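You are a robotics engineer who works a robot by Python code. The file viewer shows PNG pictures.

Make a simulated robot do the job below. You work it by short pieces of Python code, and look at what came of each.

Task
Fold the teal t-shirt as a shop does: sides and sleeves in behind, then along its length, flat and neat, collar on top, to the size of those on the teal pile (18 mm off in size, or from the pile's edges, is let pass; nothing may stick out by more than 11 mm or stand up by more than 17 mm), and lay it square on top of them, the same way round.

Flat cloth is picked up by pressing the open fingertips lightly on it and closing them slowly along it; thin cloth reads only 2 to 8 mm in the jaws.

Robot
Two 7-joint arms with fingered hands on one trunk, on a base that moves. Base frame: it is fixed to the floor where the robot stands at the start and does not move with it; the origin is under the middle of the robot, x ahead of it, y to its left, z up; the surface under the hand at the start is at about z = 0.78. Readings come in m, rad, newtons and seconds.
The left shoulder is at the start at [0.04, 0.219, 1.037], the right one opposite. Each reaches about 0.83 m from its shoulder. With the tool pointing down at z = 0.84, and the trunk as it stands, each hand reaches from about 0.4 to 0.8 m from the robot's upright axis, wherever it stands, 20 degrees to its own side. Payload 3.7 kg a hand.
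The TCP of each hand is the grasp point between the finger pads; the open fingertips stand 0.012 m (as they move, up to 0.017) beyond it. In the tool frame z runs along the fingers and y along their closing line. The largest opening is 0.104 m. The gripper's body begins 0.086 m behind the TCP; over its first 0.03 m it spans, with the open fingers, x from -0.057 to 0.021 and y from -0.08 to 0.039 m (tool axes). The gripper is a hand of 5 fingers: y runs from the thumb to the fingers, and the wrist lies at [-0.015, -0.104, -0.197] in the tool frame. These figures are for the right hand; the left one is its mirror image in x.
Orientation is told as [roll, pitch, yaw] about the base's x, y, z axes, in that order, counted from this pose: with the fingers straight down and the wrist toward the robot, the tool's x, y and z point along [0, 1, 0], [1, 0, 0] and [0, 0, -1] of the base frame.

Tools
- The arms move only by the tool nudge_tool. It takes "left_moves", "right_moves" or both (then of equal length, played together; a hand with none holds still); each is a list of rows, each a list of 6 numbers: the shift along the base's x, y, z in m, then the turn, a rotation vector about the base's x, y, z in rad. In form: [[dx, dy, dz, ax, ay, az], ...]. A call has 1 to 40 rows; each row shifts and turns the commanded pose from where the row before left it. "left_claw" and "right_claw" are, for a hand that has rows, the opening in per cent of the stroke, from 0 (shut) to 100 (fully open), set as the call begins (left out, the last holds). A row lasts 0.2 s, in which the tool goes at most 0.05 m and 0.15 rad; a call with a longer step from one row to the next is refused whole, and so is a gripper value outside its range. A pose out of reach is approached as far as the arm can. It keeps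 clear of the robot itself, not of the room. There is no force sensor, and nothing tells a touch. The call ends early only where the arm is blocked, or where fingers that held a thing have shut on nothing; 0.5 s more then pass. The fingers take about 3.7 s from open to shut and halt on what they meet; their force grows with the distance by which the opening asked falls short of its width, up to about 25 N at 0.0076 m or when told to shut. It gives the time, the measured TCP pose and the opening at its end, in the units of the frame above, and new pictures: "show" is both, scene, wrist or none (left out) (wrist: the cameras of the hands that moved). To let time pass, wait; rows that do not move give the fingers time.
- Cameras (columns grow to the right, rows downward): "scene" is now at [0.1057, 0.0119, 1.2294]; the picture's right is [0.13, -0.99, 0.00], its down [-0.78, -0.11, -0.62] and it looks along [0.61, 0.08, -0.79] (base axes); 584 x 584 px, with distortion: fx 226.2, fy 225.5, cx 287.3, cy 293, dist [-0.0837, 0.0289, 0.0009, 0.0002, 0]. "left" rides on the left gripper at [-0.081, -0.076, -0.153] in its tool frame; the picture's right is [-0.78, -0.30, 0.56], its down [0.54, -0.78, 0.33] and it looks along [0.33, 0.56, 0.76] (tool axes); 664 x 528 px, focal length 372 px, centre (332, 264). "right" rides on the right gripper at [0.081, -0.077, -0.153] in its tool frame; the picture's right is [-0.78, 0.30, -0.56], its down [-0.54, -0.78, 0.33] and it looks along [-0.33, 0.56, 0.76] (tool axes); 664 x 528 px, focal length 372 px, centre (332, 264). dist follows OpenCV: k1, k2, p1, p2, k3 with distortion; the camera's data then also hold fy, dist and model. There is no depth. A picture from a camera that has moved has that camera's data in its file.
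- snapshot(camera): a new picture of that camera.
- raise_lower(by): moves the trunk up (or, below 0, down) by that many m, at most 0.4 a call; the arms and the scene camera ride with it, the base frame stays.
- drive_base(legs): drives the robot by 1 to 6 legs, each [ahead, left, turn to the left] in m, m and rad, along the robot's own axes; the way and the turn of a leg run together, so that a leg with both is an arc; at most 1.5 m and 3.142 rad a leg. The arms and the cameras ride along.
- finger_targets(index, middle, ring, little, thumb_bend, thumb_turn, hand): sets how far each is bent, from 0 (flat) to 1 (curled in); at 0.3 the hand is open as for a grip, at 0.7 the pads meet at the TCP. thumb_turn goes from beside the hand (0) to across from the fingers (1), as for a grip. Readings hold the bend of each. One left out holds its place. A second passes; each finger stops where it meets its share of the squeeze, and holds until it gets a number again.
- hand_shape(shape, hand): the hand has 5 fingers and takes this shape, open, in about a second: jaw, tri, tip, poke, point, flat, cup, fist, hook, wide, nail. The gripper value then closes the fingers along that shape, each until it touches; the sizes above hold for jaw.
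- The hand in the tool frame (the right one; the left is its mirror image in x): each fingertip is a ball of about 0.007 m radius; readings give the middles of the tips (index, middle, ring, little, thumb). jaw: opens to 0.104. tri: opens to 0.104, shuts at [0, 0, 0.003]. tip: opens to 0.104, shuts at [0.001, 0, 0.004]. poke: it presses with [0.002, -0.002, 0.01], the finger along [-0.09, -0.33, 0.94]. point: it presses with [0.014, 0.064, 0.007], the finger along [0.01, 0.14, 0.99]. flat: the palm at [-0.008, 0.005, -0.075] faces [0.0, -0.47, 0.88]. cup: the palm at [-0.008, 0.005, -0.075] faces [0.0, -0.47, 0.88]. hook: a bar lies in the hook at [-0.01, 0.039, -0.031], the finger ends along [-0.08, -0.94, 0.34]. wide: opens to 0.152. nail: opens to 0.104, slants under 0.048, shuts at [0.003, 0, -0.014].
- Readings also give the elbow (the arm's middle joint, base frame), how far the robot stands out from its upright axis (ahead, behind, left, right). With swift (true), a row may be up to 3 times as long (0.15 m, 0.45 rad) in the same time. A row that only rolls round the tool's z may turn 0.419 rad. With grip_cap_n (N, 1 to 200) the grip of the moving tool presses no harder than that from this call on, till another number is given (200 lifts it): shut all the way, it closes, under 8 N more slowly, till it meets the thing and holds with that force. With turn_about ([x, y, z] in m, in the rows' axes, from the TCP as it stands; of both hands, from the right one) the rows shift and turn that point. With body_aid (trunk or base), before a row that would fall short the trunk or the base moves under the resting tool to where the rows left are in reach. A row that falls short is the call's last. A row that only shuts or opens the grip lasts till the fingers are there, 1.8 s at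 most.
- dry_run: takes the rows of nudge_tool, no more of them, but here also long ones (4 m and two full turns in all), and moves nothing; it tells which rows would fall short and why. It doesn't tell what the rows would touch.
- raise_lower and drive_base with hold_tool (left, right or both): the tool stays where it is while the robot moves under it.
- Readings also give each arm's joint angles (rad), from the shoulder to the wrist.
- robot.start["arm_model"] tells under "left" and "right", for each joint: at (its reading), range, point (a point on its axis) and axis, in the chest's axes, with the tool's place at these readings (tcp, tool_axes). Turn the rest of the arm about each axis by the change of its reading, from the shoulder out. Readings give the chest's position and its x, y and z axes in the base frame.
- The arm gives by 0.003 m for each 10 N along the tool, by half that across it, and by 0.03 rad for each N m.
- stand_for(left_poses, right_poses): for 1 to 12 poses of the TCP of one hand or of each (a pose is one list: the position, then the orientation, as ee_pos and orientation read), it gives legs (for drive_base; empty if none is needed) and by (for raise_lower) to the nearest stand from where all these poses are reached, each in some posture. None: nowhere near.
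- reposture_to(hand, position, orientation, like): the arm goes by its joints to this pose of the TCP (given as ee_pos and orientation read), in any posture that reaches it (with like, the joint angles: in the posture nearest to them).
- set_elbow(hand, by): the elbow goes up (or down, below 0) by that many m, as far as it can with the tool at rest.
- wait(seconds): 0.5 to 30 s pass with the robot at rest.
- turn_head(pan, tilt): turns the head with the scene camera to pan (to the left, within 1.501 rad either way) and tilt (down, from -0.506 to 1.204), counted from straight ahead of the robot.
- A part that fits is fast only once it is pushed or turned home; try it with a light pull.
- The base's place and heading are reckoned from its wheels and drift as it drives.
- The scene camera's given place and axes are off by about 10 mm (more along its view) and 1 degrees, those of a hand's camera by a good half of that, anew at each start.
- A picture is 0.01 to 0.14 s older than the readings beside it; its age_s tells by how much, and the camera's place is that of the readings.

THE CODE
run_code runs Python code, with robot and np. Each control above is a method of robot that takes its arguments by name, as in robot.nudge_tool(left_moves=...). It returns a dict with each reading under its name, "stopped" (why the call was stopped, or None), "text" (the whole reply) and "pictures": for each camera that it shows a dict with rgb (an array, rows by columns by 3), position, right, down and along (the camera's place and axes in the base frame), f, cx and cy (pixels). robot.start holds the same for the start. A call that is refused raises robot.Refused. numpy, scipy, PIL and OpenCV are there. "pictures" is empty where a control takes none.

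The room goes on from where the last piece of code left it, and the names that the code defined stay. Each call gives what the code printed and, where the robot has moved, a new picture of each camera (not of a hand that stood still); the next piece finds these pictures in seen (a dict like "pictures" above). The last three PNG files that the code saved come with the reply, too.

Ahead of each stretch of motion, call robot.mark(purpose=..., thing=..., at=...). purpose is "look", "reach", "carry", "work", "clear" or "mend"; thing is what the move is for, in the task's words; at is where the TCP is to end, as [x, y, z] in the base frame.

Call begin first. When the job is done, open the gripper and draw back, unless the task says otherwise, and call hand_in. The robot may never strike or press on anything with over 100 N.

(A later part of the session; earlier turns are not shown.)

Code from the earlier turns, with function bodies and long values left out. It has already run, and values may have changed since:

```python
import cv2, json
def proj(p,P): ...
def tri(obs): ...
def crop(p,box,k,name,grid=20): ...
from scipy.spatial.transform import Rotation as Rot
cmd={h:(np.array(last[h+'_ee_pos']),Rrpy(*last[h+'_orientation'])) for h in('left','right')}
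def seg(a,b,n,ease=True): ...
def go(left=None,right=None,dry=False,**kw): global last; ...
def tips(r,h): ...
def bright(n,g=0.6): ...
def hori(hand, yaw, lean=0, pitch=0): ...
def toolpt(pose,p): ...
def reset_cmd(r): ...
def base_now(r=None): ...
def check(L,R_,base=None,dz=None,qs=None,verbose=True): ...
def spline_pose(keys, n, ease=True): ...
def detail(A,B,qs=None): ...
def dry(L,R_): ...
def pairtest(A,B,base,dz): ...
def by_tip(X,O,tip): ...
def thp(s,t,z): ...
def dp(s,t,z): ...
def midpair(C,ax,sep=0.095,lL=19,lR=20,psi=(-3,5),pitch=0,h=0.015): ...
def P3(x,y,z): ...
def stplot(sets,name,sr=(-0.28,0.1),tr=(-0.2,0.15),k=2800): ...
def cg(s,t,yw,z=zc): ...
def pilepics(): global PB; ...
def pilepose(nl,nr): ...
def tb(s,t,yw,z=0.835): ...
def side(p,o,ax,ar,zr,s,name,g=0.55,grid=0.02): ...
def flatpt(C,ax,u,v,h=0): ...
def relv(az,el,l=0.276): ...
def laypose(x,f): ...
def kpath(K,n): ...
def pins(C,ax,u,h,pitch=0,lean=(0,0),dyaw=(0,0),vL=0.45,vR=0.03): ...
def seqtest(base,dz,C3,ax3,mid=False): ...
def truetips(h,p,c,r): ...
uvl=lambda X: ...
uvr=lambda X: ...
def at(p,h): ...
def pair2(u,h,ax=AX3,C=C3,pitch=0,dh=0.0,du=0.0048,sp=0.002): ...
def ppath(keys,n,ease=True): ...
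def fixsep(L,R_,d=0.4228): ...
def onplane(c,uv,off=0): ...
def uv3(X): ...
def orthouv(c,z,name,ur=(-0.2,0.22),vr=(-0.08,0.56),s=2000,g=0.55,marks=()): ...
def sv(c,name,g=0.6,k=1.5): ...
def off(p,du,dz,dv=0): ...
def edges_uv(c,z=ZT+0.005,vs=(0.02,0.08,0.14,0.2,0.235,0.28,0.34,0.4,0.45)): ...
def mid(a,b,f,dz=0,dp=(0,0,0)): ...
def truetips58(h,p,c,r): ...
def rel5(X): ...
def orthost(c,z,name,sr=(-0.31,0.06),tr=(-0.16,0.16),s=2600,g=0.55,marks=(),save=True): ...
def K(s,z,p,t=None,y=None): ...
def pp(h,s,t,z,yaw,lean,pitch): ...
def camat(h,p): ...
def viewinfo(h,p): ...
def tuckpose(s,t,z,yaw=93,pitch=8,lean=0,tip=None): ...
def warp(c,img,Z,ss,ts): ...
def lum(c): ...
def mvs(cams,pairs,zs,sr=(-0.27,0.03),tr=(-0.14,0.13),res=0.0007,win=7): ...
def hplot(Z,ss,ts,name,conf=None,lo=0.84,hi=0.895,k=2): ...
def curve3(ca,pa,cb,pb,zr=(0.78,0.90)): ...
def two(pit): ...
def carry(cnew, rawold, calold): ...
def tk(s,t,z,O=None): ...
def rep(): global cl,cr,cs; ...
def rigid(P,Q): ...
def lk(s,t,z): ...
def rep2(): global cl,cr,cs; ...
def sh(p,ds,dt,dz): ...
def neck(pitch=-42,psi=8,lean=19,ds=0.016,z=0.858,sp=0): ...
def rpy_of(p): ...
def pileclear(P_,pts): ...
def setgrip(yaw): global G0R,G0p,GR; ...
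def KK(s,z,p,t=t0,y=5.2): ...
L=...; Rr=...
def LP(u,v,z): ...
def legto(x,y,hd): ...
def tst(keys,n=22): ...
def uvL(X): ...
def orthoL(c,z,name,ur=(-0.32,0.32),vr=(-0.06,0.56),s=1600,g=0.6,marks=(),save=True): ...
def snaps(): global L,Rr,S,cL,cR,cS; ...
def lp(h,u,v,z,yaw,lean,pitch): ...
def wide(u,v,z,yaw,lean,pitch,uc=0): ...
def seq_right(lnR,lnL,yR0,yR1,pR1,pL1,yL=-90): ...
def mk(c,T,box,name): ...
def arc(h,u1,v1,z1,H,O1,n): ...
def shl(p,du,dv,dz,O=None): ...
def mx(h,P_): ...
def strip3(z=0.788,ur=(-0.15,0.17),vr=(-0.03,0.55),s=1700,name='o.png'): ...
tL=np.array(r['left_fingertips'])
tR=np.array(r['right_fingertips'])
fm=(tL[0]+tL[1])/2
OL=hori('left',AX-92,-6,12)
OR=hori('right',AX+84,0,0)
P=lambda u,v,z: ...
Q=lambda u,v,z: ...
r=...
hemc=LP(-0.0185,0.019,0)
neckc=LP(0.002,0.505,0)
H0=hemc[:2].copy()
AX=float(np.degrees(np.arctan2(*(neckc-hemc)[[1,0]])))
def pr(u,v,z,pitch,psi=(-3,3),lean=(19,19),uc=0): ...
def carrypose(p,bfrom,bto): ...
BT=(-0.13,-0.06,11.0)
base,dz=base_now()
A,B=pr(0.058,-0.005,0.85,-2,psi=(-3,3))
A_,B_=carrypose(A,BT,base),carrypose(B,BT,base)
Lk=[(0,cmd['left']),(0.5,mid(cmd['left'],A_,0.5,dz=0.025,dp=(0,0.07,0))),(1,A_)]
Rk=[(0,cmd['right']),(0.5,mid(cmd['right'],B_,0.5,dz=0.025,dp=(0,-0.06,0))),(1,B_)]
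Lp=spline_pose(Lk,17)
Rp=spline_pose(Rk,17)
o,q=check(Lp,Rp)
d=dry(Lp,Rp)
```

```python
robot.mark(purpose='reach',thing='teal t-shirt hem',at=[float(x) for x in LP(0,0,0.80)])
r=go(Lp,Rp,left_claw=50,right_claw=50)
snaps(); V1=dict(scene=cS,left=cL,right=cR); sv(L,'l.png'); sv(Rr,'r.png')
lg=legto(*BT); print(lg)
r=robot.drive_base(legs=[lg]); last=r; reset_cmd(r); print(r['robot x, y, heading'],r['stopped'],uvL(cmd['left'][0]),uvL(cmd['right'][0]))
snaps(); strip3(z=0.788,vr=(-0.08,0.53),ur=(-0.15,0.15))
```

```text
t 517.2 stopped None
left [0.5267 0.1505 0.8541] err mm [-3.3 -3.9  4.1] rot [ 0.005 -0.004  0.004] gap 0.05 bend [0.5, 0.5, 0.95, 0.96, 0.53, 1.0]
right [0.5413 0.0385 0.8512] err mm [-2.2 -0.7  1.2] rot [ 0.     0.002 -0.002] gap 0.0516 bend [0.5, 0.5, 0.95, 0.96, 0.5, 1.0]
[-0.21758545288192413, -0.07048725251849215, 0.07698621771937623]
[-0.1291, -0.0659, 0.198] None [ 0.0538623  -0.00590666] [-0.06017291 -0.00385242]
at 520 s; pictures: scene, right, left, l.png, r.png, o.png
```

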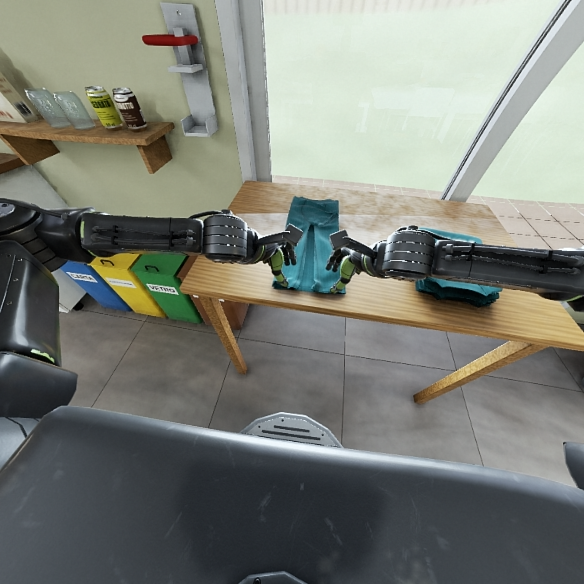

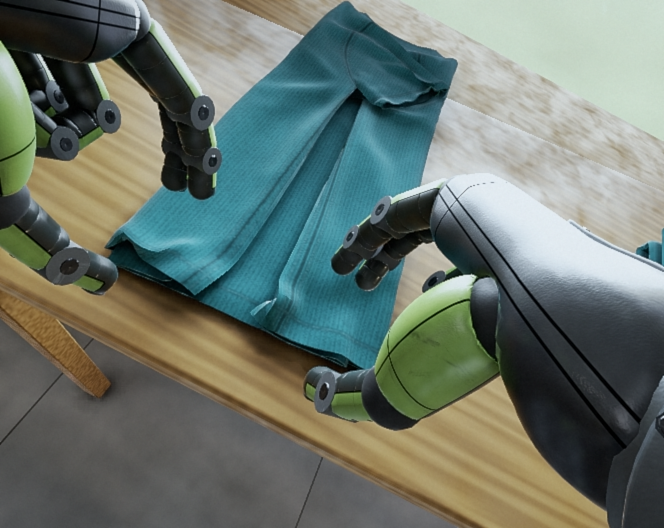

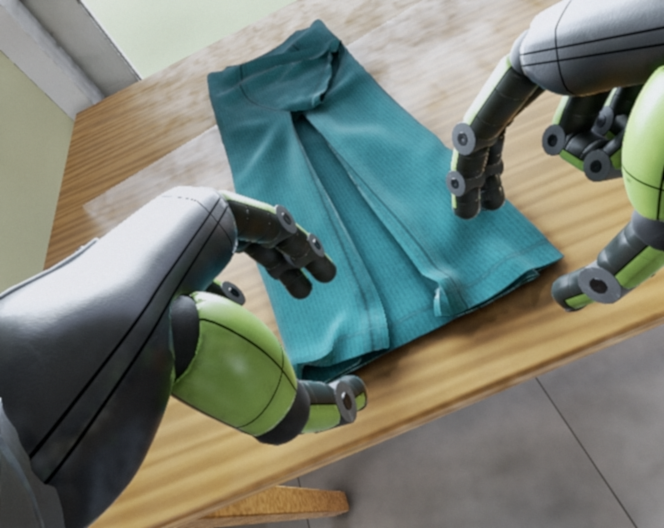

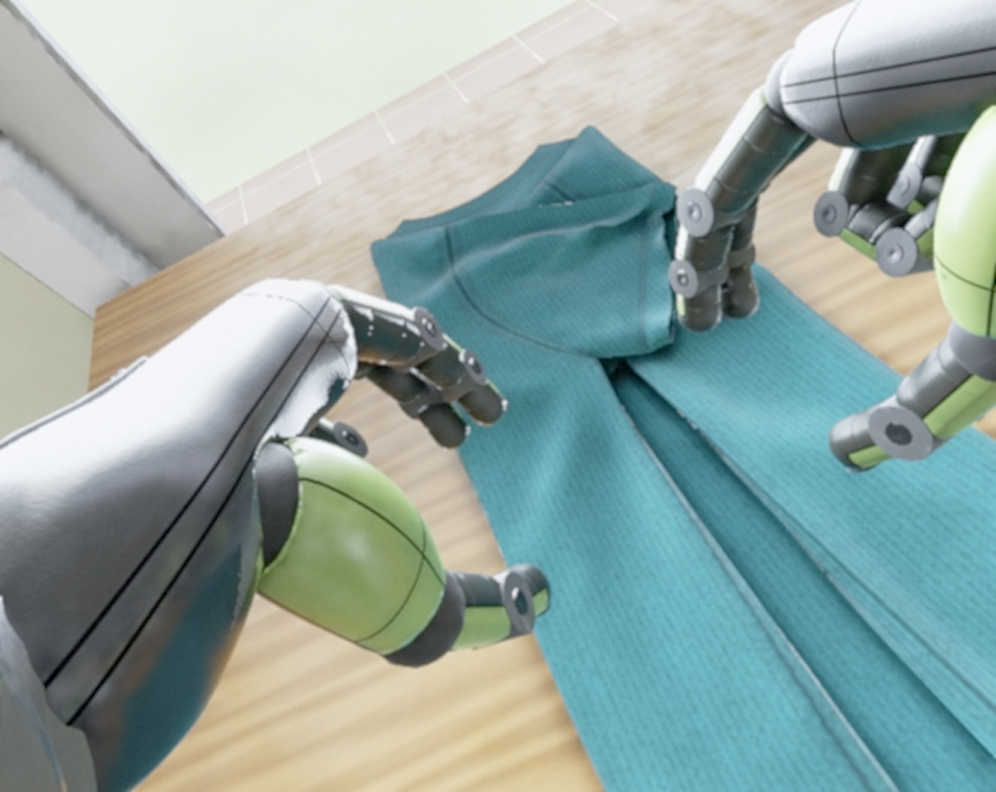

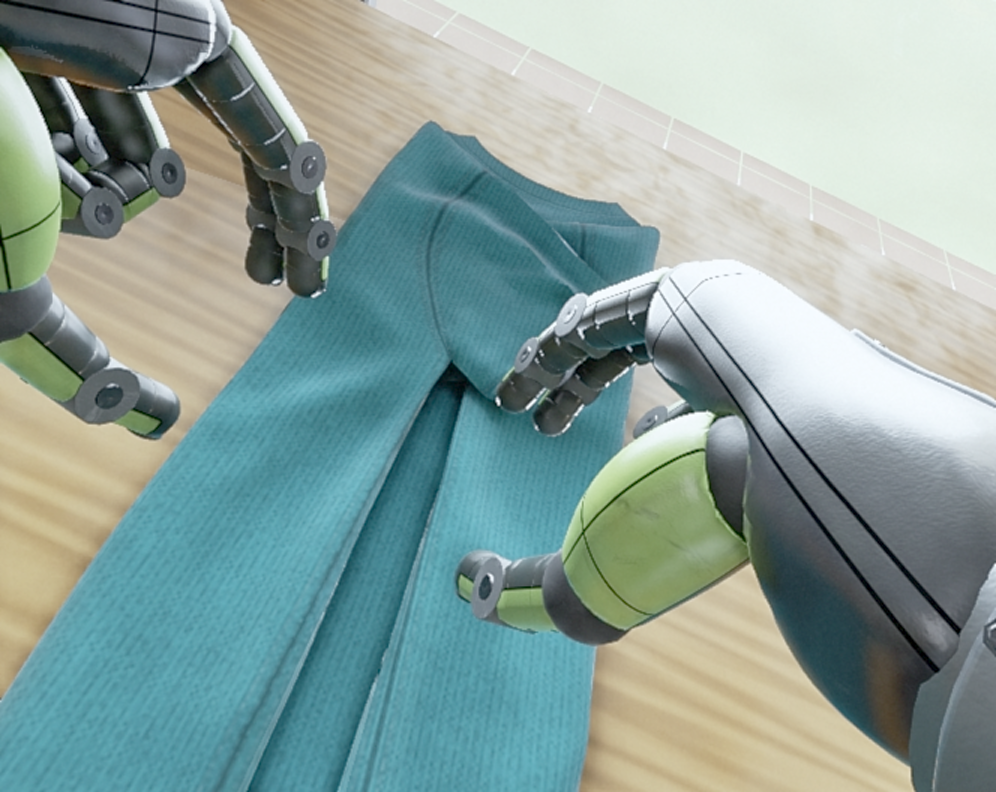

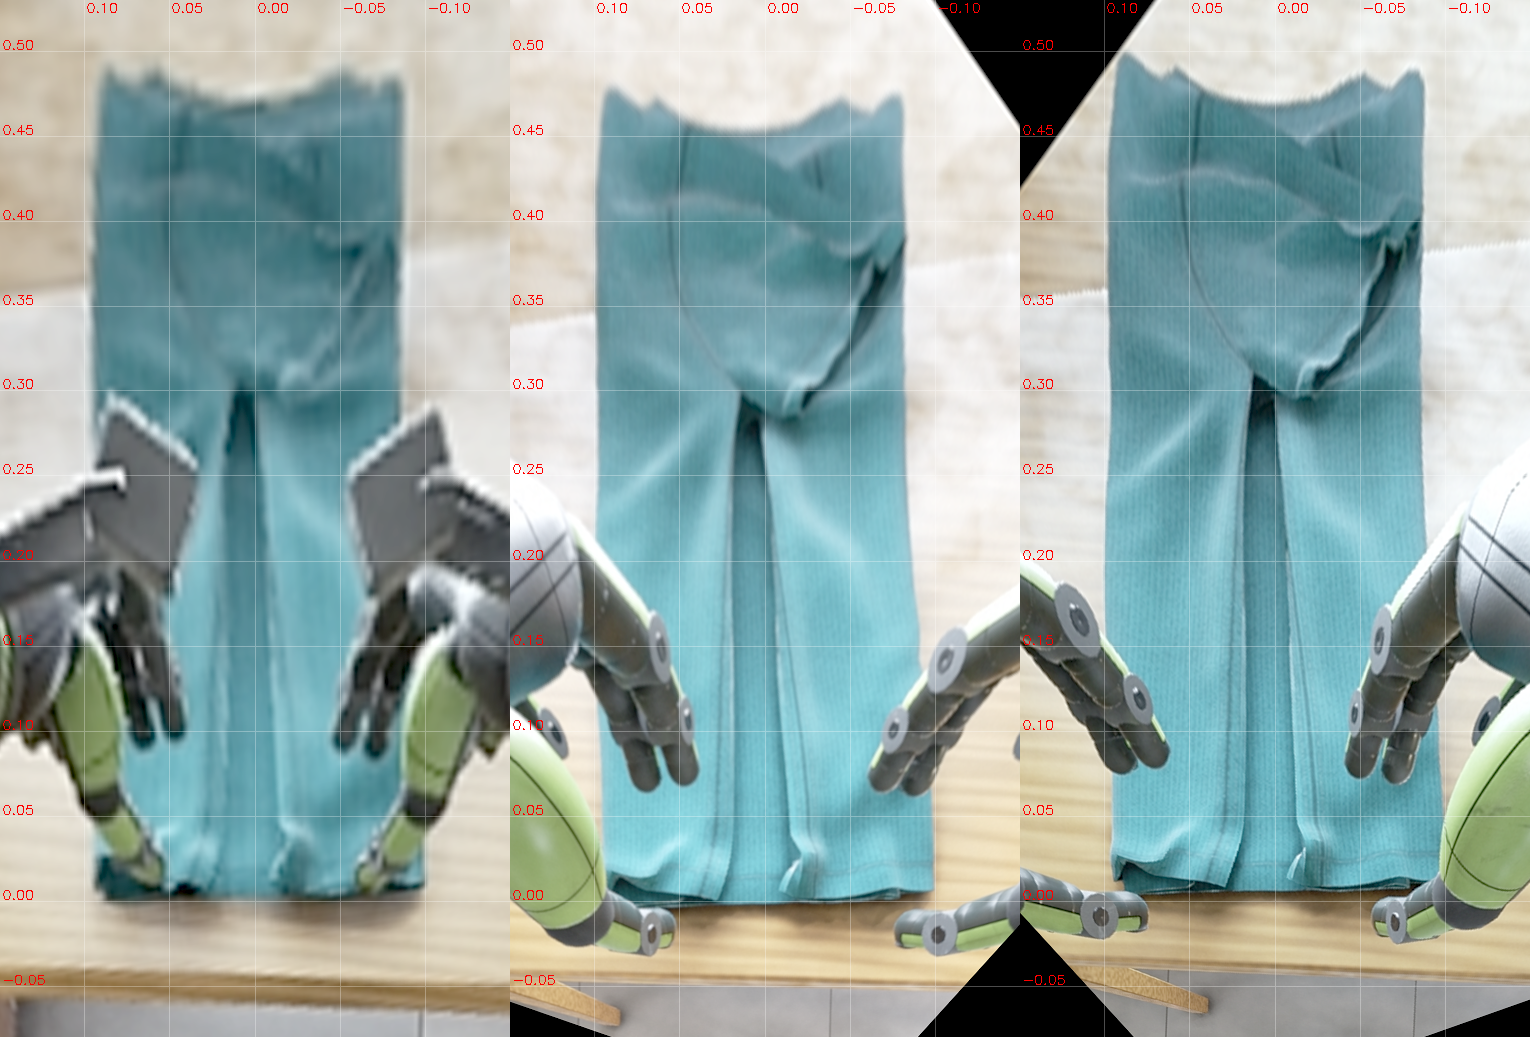

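```python
def edgesL(c,z,vs,ur=(-0.14,0.14)):
    out=[]
    for v in vs:
        us=np.arange(ur[0],ur[1],0.0004); P=np.array([LP(u,v,z) for u in us]); q=proj(c,P).astype(np.float32); H,W=c['rgb'].shape[:2]
        ok=(q[:,0]>1)&(q[:,0]<W-2)&(q[:,1]>1)&(q[:,1]<H-2)
        px=cv2.remap(np.ascontiguousarray(c['rgb']),q[None,:,0],q[None,:,1],cv2.INTER_LINEAR)[0].astype(float)
        t=((px[:,2]-px[:,0])>4)&((px[:,1]-px[:,0])>10)&ok
        if t.any(): i=np.where(t)[0]; out.append((v,round(float(us[i[-1]]),4),round(float(us[i[0]]),4),round(float(us[i[-1]]-us[i[0]]),4)))
    return out
vs=(0.02,0.05,0.1,0.2,0.25,0.3,0.35,0.4,0.44,0.46)
for n,c in(('L',cL),('R',cR),('S',cS),('L1',V1['left']),('R1',V1['right'])): print(n,edgesL(c,0.787,vs))
# heights of a few features from the near stereo pair
for n,a_,b_ in [('neckL',(268,147),(314,91)),('neckR',(360,97),(410,136)),('cornL',(248,163),(288,81)),('cornR',(393,85),(438,153)),('pitL',(400,239),(300,241)),('seamtopL',(298,150),(322,114))]:
    X,e_=tri([(V1['left'],a_),(V1['right'],b_)]); print(n,uvL(X).round(3),X[2].round(3),np.round(e_,4))
```

```text
L [(0.02, 0.0948, -0.0988, 0.1936), (0.05, 0.0964, -0.0988, 0.1952), (0.1, 0.0984, -0.0824, 0.1808), (0.2, 0.1016, -0.0876, 0.1892), (0.25, 0.0996, -0.084, 0.1836), (0.3, 0.1, -0.0832, 0.1832), (0.35, 0.0996, -0.0824, 0.182), (0.4, 0.1, -0.0828, 0.1828), (0.44, 0.0984, -0.0816, 0.18), (0.46, 0.0972, -0.082, 0.1792)]
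R [(0.02, 0.0964, -0.0968, 0.1932), (0.05, 0.0964, -0.0996, 0.196), (0.1, 0.0672, -0.132, 0.1992), (0.2, 0.102, -0.14, 0.242), (0.25, 0.1008, -0.0884, 0.1892), (0.3, 0.0988, -0.0868, 0.1856), (0.35, 0.0992, -0.0884, 0.1876), (0.4, 0.0992, -0.088, 0.1872), (0.44, 0.0992, -0.088, 0.1872), (0.46, 0.0976, -0.0888, 0.1864)]
S [(0.02, 0.0952, -0.1004, 0.1956), (0.05, 0.0716, -0.082, 0.1536), (0.1, 0.08, -0.088, 0.168), (0.2, 0.048, -0.0668, 0.1148), (0.25, 0.038, -0.0604, 0.0984), (0.3, 0.0988, -0.0868, 0.1856), (0.35, 0.0984, -0.0876, 0.186), (0.4, 0.0956, -0.0876, 0.1832), (0.44, 0.0948, -0.088, 0.1828), (0.46, 0.0932, -0.0884, 0.1816)]
L1 [(0.1, 0.018, -0.0224, 0.0404), (0.2, 0.1016, -0.0992, 0.2008), (0.25, 0.094, -0.09, 0.184), (0.3, 0.084, -0.0484, 0.1324), (0.35, 0.0684, -0.14, 0.2084), (0.4, 0.1184, -0.0912, 0.2096), (0.44, 0.1228, -0.0892, 0.212), (0.46, 0.0904, -0.0892, 0.1796)]
R1 [(0.1, 0.082, 0.0644, 0.0176), (0.2, 0.0968, -0.048, 0.1448), (0.25, 0.0944, -0.0732, 0.1676), (0.3, 0.0932, -0.106, 0.1992), (0.35, 0.0936, -0.1396, 0.2332), (0.4, 0.0936, -0.14, 0.2336), (0.44, 0.092, -0.14, 0.232), (0.46, 0.09, -0.0928, 0.1828)]
neckL [0.059 0.504] 0.775 [0.0032 0.0032]
neckR [-0.057  0.493] 0.78 [0.0026 0.0026]
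cornL [0.086 0.489] 0.781 [0.0046 0.0046]
cornR [-0.088  0.471] 0.789 [0.0031 0.0031]
pitL [0.008 0.287] 0.8 [0.0033 0.0033]
seamtopL [0.036 0.435] 0.801 [0.0024 0.0024]
at 520 s; pictures: none, as the robot has not moved
```

```python
t42L=np.array([[-0.0099,0.0288,0.004],[0.009,0.0286,0.0036],[0,0,0],[0,0,0],[0.0005,-0.0305,0.0037]]); t42R=t42L*[-1,1,1]
OL=hori('left',AX-3,18,-3.5); OR=hori('right',AX+3,18,-3.5)
A=by_tip(LP(0.065,0.025,0.7858),OL,t42L[1]); B=by_tip(LP(-0.067,0.028,0.7872),OR,t42R[1])
print(uvL(A[0]),uvL(B[0]),A[0][2],B[0][2],[toolpt(A,x)[2].round(4) for x in t42L[[0,1,4]]],uvL(toolpt(A,t42L[4])),detail(A,B)[0])
Rp=spline_pose([(0,cmd['right']),(0.6,(B[0]+[0,0,0.018],B[1])),(1,B)],7); Lp=spline_pose([(0,cmd['left']),(0.6,(A[0]+[0,0,0.018],A[1])),(1,A)],7)
r=go(Lp,Rp,left_claw=42,right_claw=42); print(tips(r,'left')[[0,1,4],2],tips(r,'right')[[0,1,4],2])
snaps(); sv(L,'l.png',k=1.3); sv(Rr,'r.png',k=1.3)
```

```text
[ 0.059077   -0.00427557] [-0.061077   -0.00127557] 0.7902473946828558 0.7916473946828557 [np.float64(0.7913), np.float64(0.7858), np.float64(0.7847)] [ 0.05999161 -0.03448796] [(30, 'cam', 'cam'), (51, 'brk', 'cam'), (51, 'cam', 'brk')]
t 521.4 stopped None
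left [0.3149 0.0858 0.7933] err mm [-1.1 -0.9  3.1] rot [-0.001 -0.004  0.001] gap 0.0436 bend [0.53, 0.54, 0.95, 0.96, 0.53, 1.0]
right [ 0.3416 -0.0307  0.7966] err mm [-0.5 -0.1  5. ] rot [ 0.    -0.01  -0.003] gap 0.0432 bend [0.52, 0.54, 0.95, 0.96, 0.54, 1.0]
[0.79371985 0.78950177 0.78845621] [0.79738278 0.79339124 0.79205237]
at 521 s; pictures: scene, right, left, l.png, r.png
```

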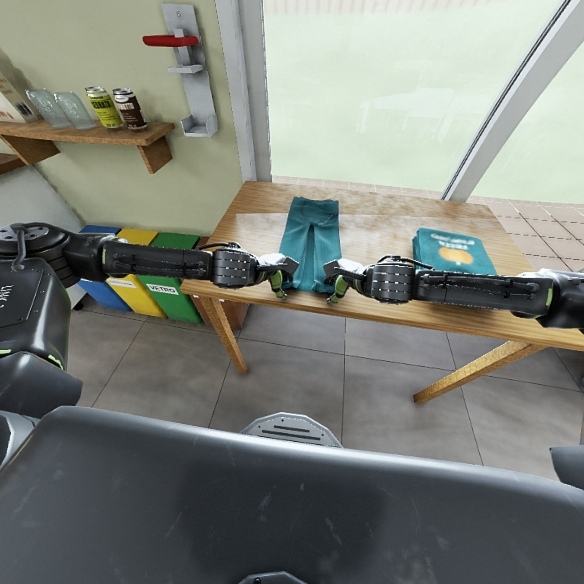

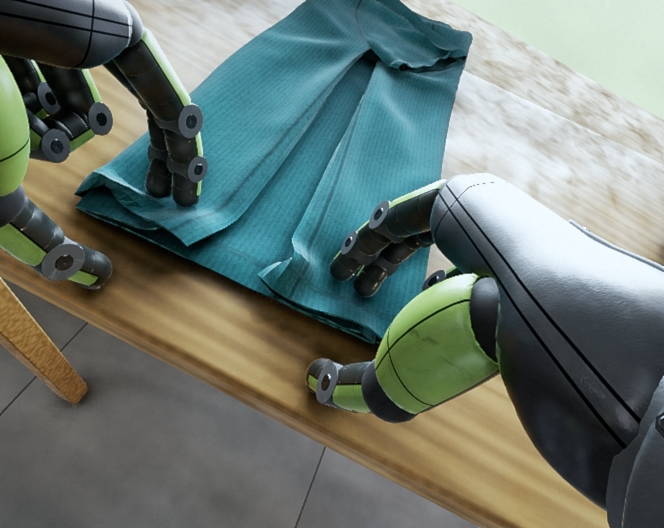

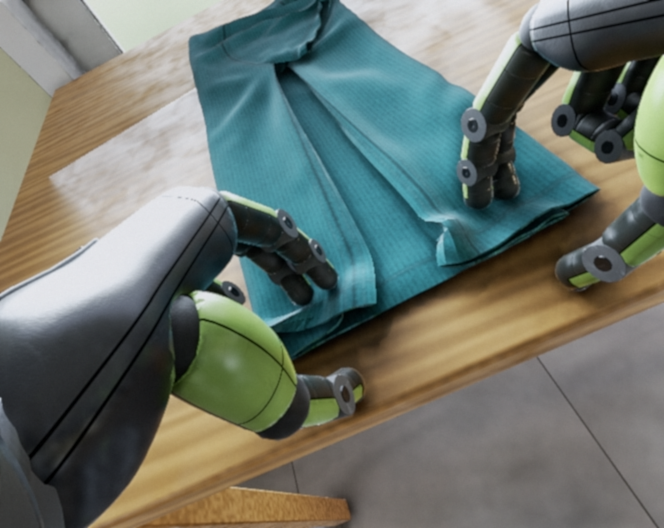

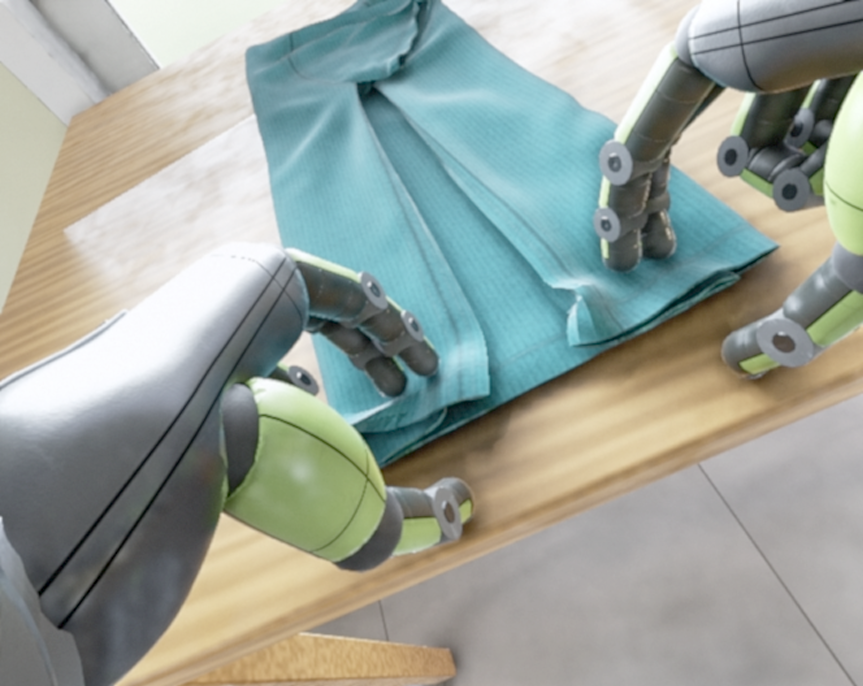

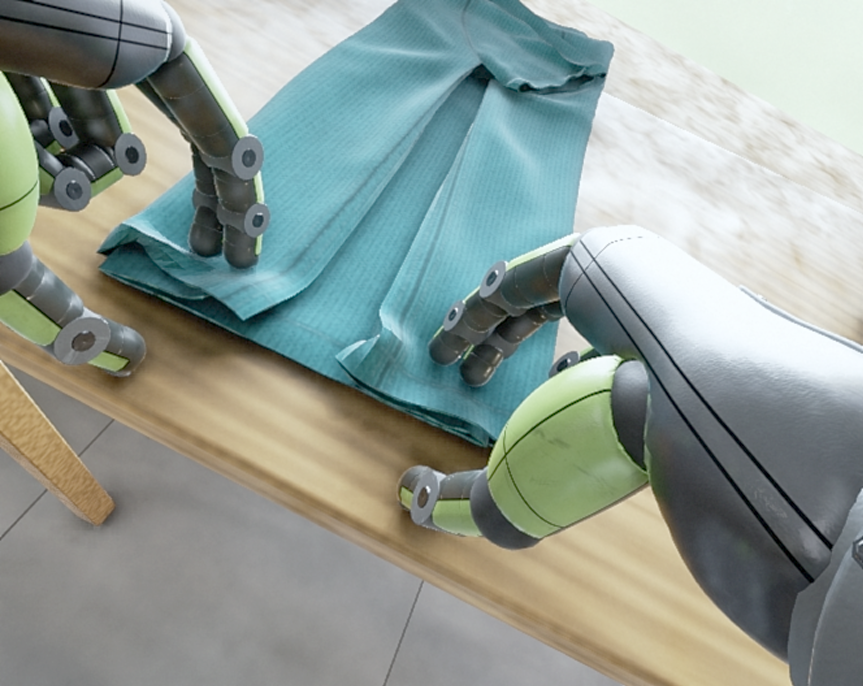

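```python
A1=shl(A,0,0,-0.0003); B1=shl(B,0,0,0.001)
A2=shl(A1,0,0.004,0); B2=shl(B1,0,0.004,0)
r=go(seg(A1,A2,9,False)+[A2]*2,seg(B1,B2,9,False)+[B2]*2,left_claw=0,right_claw=0); print(r['left_fingertips'],r['right_fingertips'])
r=go(seg(A2,shl(A2,0,-0.012,0.025),4),seg(B2,shl(B2,0,-0.012,0.025),4)); print(r['left_fingertips'],r['right_fingertips'])
snaps(); sv(L,'l.png',k=1.5); sv(Rr,'r.png',k=1.5)
```

```text
t 524.1 stopped None
left [0.3189 0.0864 0.7935] err mm [-1.  -1.1  3.6] rot [-0.003 -0.004  0.001] gap 0.0 bend [0.72, 0.66, 0.98, 0.99, 0.7, 1.0]
right [ 0.3445 -0.0302  0.796 ] err mm [-1.5 -0.4  3.4] rot [ 0.001 -0.005 -0.   ] gap 0.0 bend [0.72, 0.65, 0.99, 1.0, 0.7, 1.0]
[[-0.0087, -0.0036, 0.0019], [0.0097, 0.0143, 0.0022], [0.0253, -0.0075, -0.06], [0.0361, -0.0069, -0.0667], [0.0018, 0.0013, 0.0012]] [[0.0079, -0.0014, 0.0028], [-0.0073, 0.0148, 0.0022], [-0.0258, -0.0074, -0.0609], [-0.0361, -0.0077, -0.0658], [-0.0029, 0.0039, 0.0015]]
t 525.5 stopped None
left [0.3058 0.084  0.8159] err mm [-2.3 -1.2  1. ] rot [-0.002  0.002  0.001] gap 0.0 bend [0.72, 0.67, 1.0, 1.0, 0.7, 1.0]
right [ 0.3325 -0.0324  0.8189] err mm [-1.8 -0.3  1.3] rot [-0.001 -0.    -0.001] gap 0.0 bend [0.72, 0.64, 1.0, 1.0, 0.7, 1.0]
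[[-0.0087, -0.0036, 0.0019], [0.0097, 0.0143, 0.0022], [0.0249, -0.0038, -0.0656], [0.0372, -0.005, -0.0712], [0.0025, 0.0008, 0.0011]] [[0.0077, -0.0067, 0.0012], [-0.0097, 0.017, 0.0015], [-0.0254, -0.0047, -0.066], [-0.0371, -0.0049, -0.0696], [-0.0052, 0.004, 0.0]]
at 526 s; pictures: scene, right, left, l.png, r.png
```

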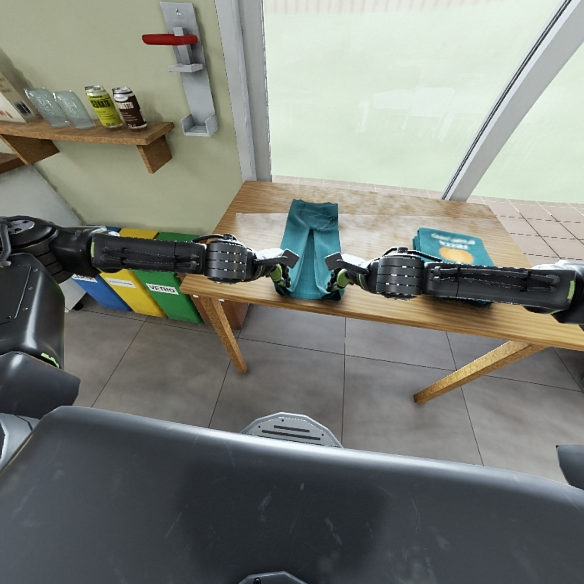

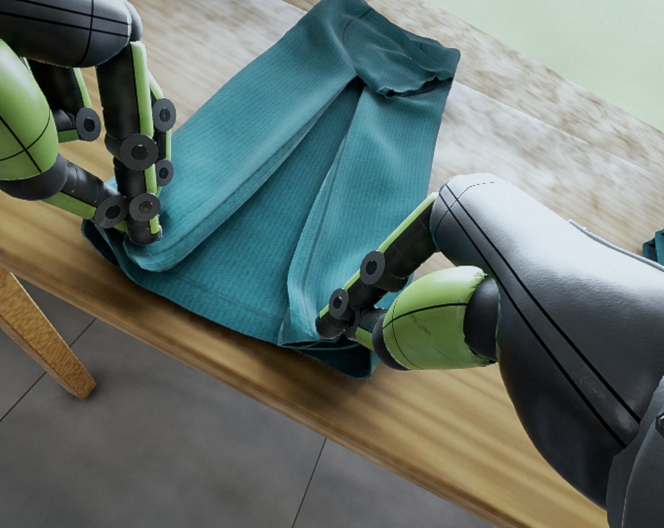

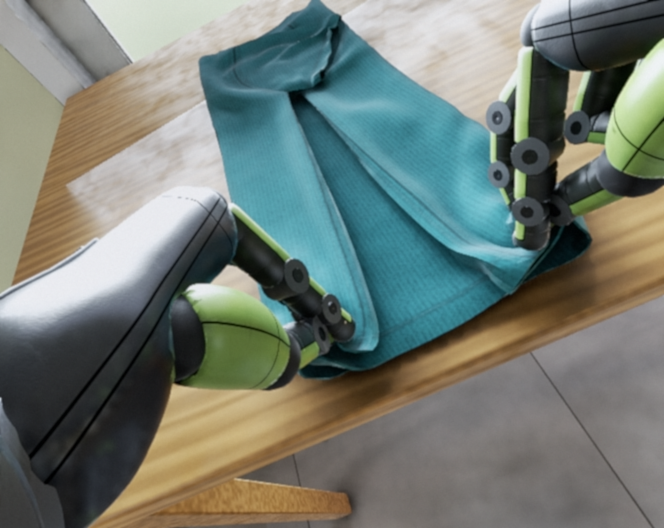

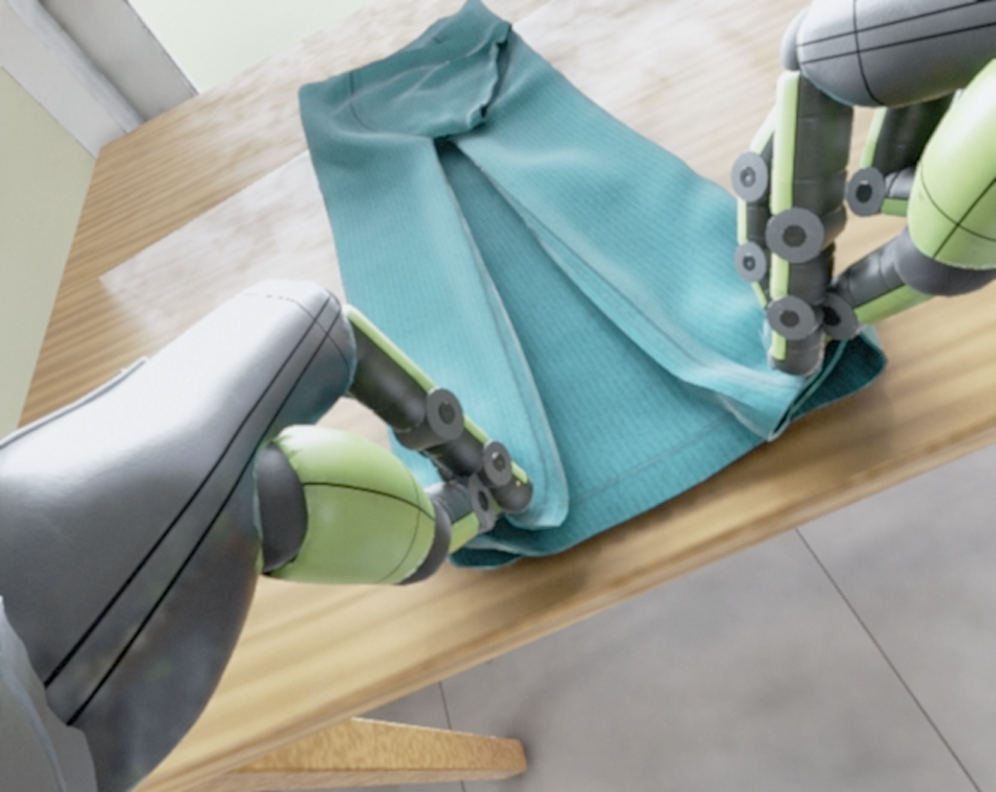

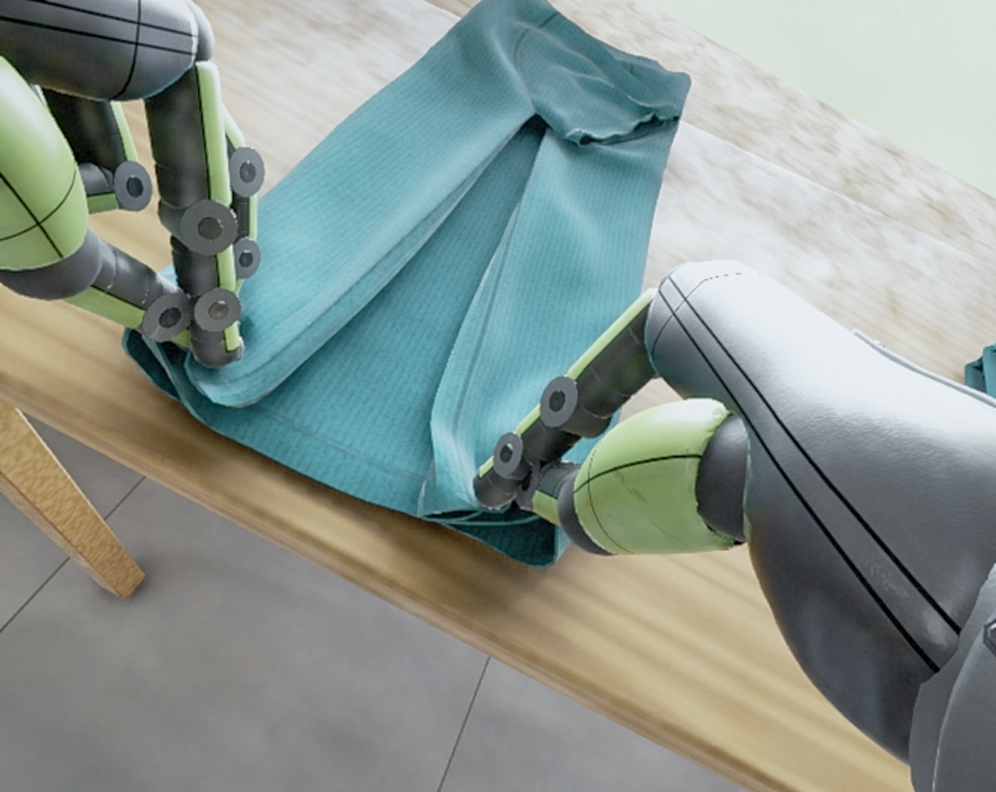

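```python
crop(Rr,(250,290,400,400),7,'c.png',grid=0); bright('c.png',0.5)
crop(Rr,(60,170,210,310),7,'c2.png',grid=0); bright('c2.png',0.5)
crop(L,(480,190,610,310),8,'c3.png',grid=0); bright('c3.png',0.5)
```

```text
at 526 s; pictures: c.png, c2.png, c3.png
```

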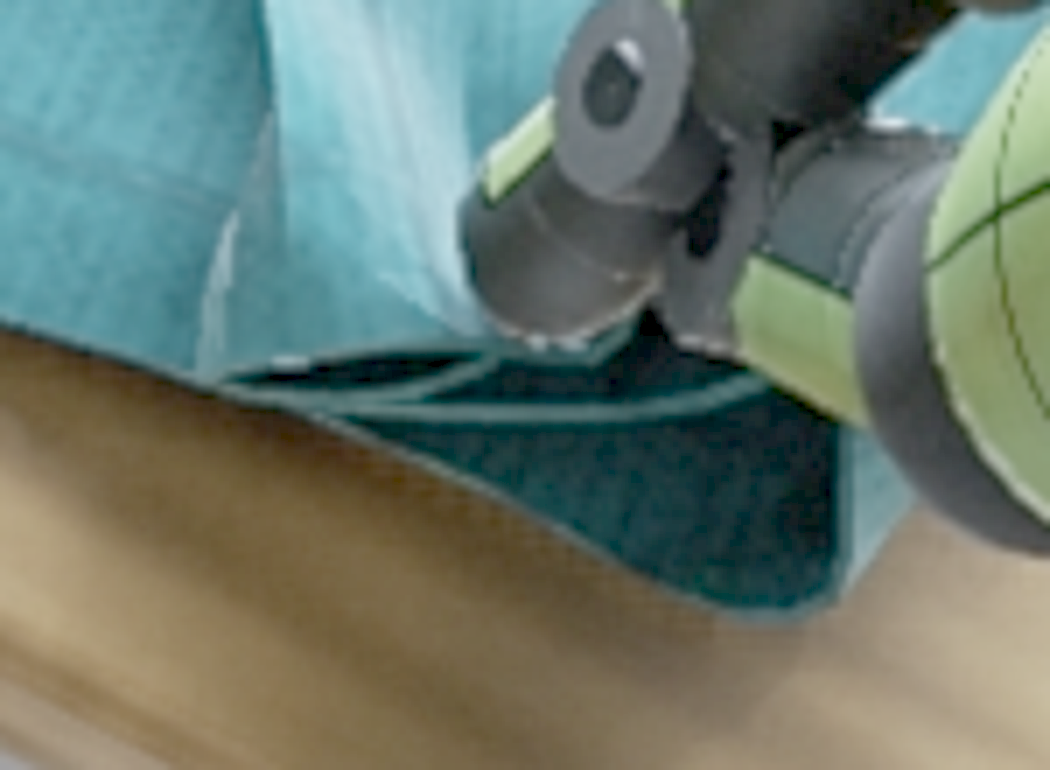

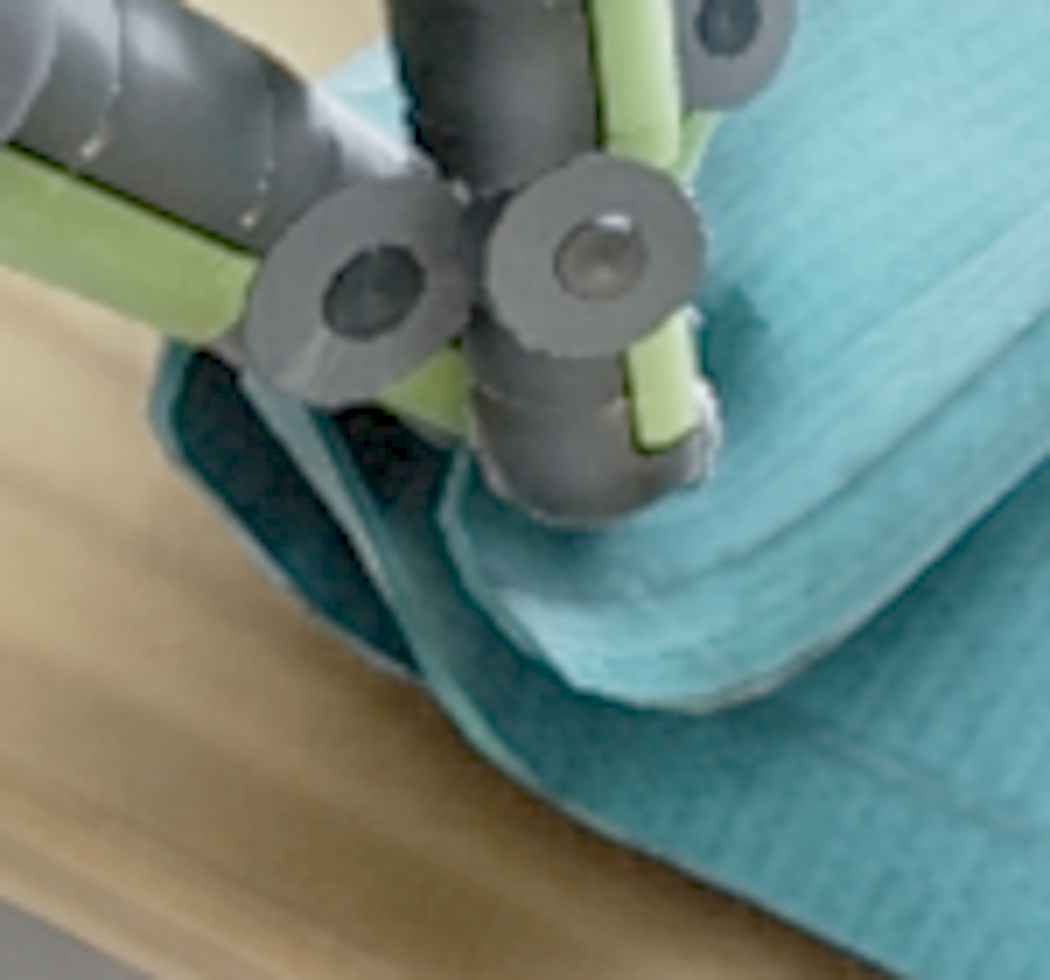

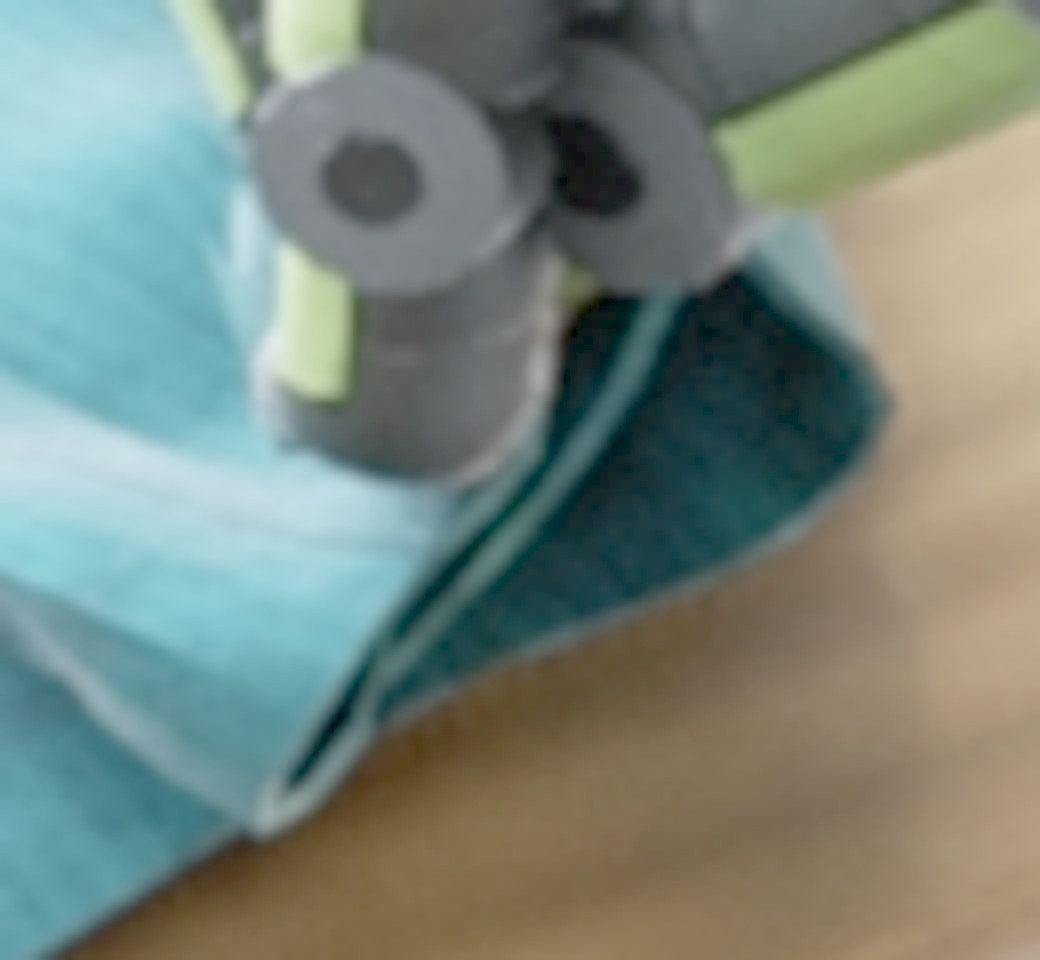

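```python
base,dz=base_now(); print(base,dz,uvL(cmd['left'][0]),uvL(cmd['right'][0]))
for bx in(0,0.06):
    b=(base[0]-bx*0.98,base[1]-bx*0.19,base[2])
    print(bx,[pairtest(*pr(0.057,v,z,p,psi=(0,0),lean=(18,18)),b,dz) for v,z,p in((-0.07,0.80,-5),(-0.10,0.81,-40),(-0.10,0.79,-58),(-0.058,0.79,-58),(0.0,0.9,-40),(0.1,0.97,-15))])
strip3(z=0.78,vr=(-0.1,0.53),ur=(-0.15,0.15))
```

```text
(-0.1296, -0.06, np.float64(11.344564343590301)) 0.01110000000000011 [ 0.059077   -0.01227557] [-0.061077   -0.00927557]
0 [(0, 0, 14), (13, 15, 14), (0, 0, 14), (0, 0, 14), (0, 0, 14), (0, 0, 14)]
0.06 [(0, 0, 14), (0, 0, 14), (0, 0, 14), (0, 0, 14), (0, 0, 14), (0, 0, 14)]
at 526 s; pictures: o.png
```

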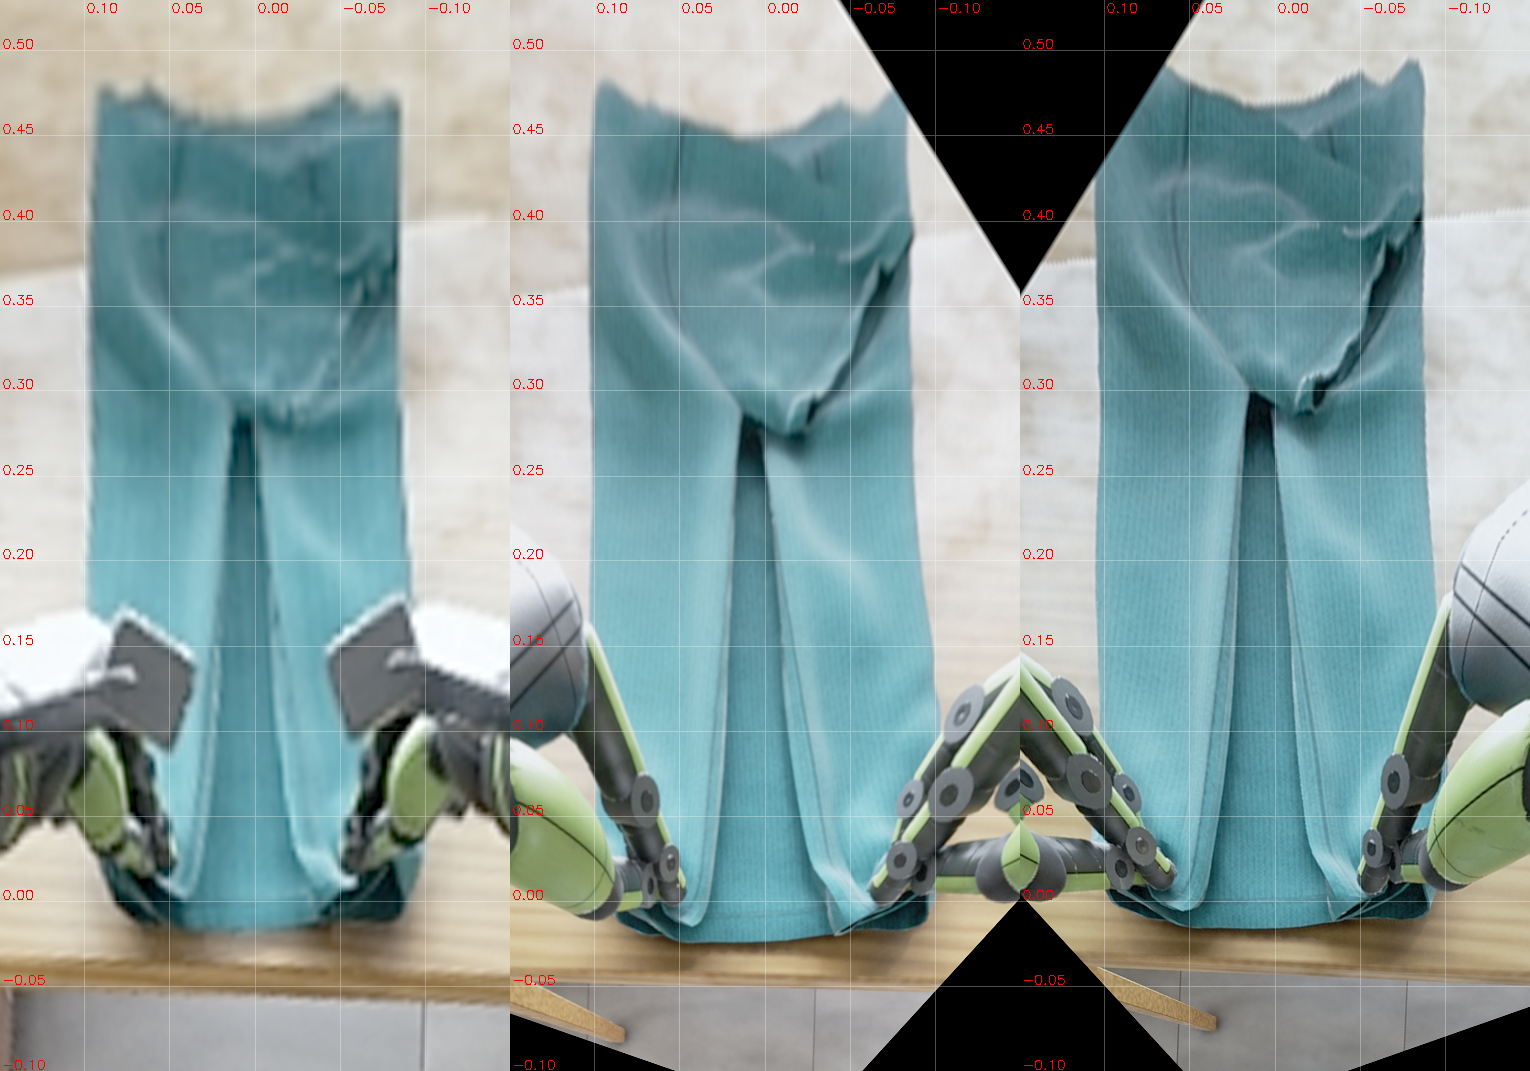

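```python
for dz_ in(0.011,0.05,0.09):
    print(dz_,[pairtest(*pr(0.057,v,z,p,psi=(0,0),lean=(19,19)),base,dz_) for v,z,p in((-0.05,0.795,0),(-0.08,0.83,-25),(-0.10,0.81,-40),(-0.105,0.79,-58),(-0.058,0.79,-58),(0.0,0.9,-40),(0.1,0.97,-15))])
print([detail(*pr(0.057,-0.06,0.79,-58,psi=ps,lean=(ln,ln)))[0][0] for ps in((0,0),(-3,3),(-6,6)) for ln in(15,19,23)])
```

```text
0.011 [(0, 0, 20), (23, 25, 20), (14, 15, 20), (0, 0, 20), (0, 0, 20), (0, 0, 20), (0, 0, 20)]
0.05 [(0, 0, 20), (4, 6, 20), (0, 0, 20), (0, 0, 20), (0, 0, 20), (0, 0, 20), (0, 0, 20)]
0.09 [(0, 0, 20), (0, 0, 20), (0, 0, 20), (0, 0, 20), (0, 0, 20), (0, 0, 20), (0, 0, 20)]
[(-4, 'cam', 'cam'), (20, 'cam', 'cam'), (45, 'cam', 'cam'), (15, 'cam', 'cam'), (41, 'cam', 'cam'), (66, 'cam', 'cam'), (36, 'cam', 'cam'), (61, 'cam', 'cam'), (78, 'fing', 'fing')]
at 526 s; pictures: none, as the robot has not moved
```

```python
robot.mark(purpose='mend',thing='teal t-shirt hem',at=[float(x) for x in LP(0,-0.05,0.793)])
A=shl(cmd['left'],-0.002,0.004,-0.017); B=shl(cmd['right'],0.003,0.004,-0.017)
r=go(seg(cmd['left'],A,3),seg(cmd['right'],B,3))
OL=hori('left',AX-4,19,4); OR=hori('right',AX+4,19,4)
A1=by_tip(LP(0.063,0.036,0.815),OL,t42L[1]); B1=by_tip(LP(-0.065,0.038,0.815),OR,t42R[1])
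Lp=[A]*3+spline_pose([(0,A),(0.5,shl(A,0,0.002,0.016)),(1,A1)],6); Rp=[B]*3+spline_pose([(0,B),(0.5,shl(B,0,0.002,0.016)),(1,B1)],6)
r=go(Lp,Rp,left_claw=42,right_claw=42)
snaps(); strip3(z=0.787,vr=(-0.1,0.53),ur=(-0.15,0.15))
```

```text
t 527.5 stopped None
left [0.3109 0.0828 0.7994] err mm [-1.6 -1.2  1.5] rot [-0.002  0.002  0.001] gap 0.0 bend [0.72, 0.66, 1.0, 1.0, 0.7, 1.0]
right [ 0.3359 -0.0288  0.802 ] err mm [-1.7 -0.4  1.4] rot [-0.001 -0.    -0.001] gap 0.0 bend [0.73, 0.63, 1.0, 1.0, 0.7, 1.0]
t 530.5 stopped None
left [0.3266 0.0865 0.8246] err mm [-1.2 -1.1  1.3] rot [-0.003 -0.    -0.002] gap 0.0456 bend [0.53, 0.53, 0.95, 0.96, 0.51, 1.0]
right [ 0.3505 -0.0273  0.8243] err mm [-1.9 -0.2  1. ] rot [0.001 0.001 0.005] gap 0.0444 bend [0.53, 0.53, 0.95, 0.96, 0.52, 1.0]
at 531 s; pictures: scene, right, left, o.png
```

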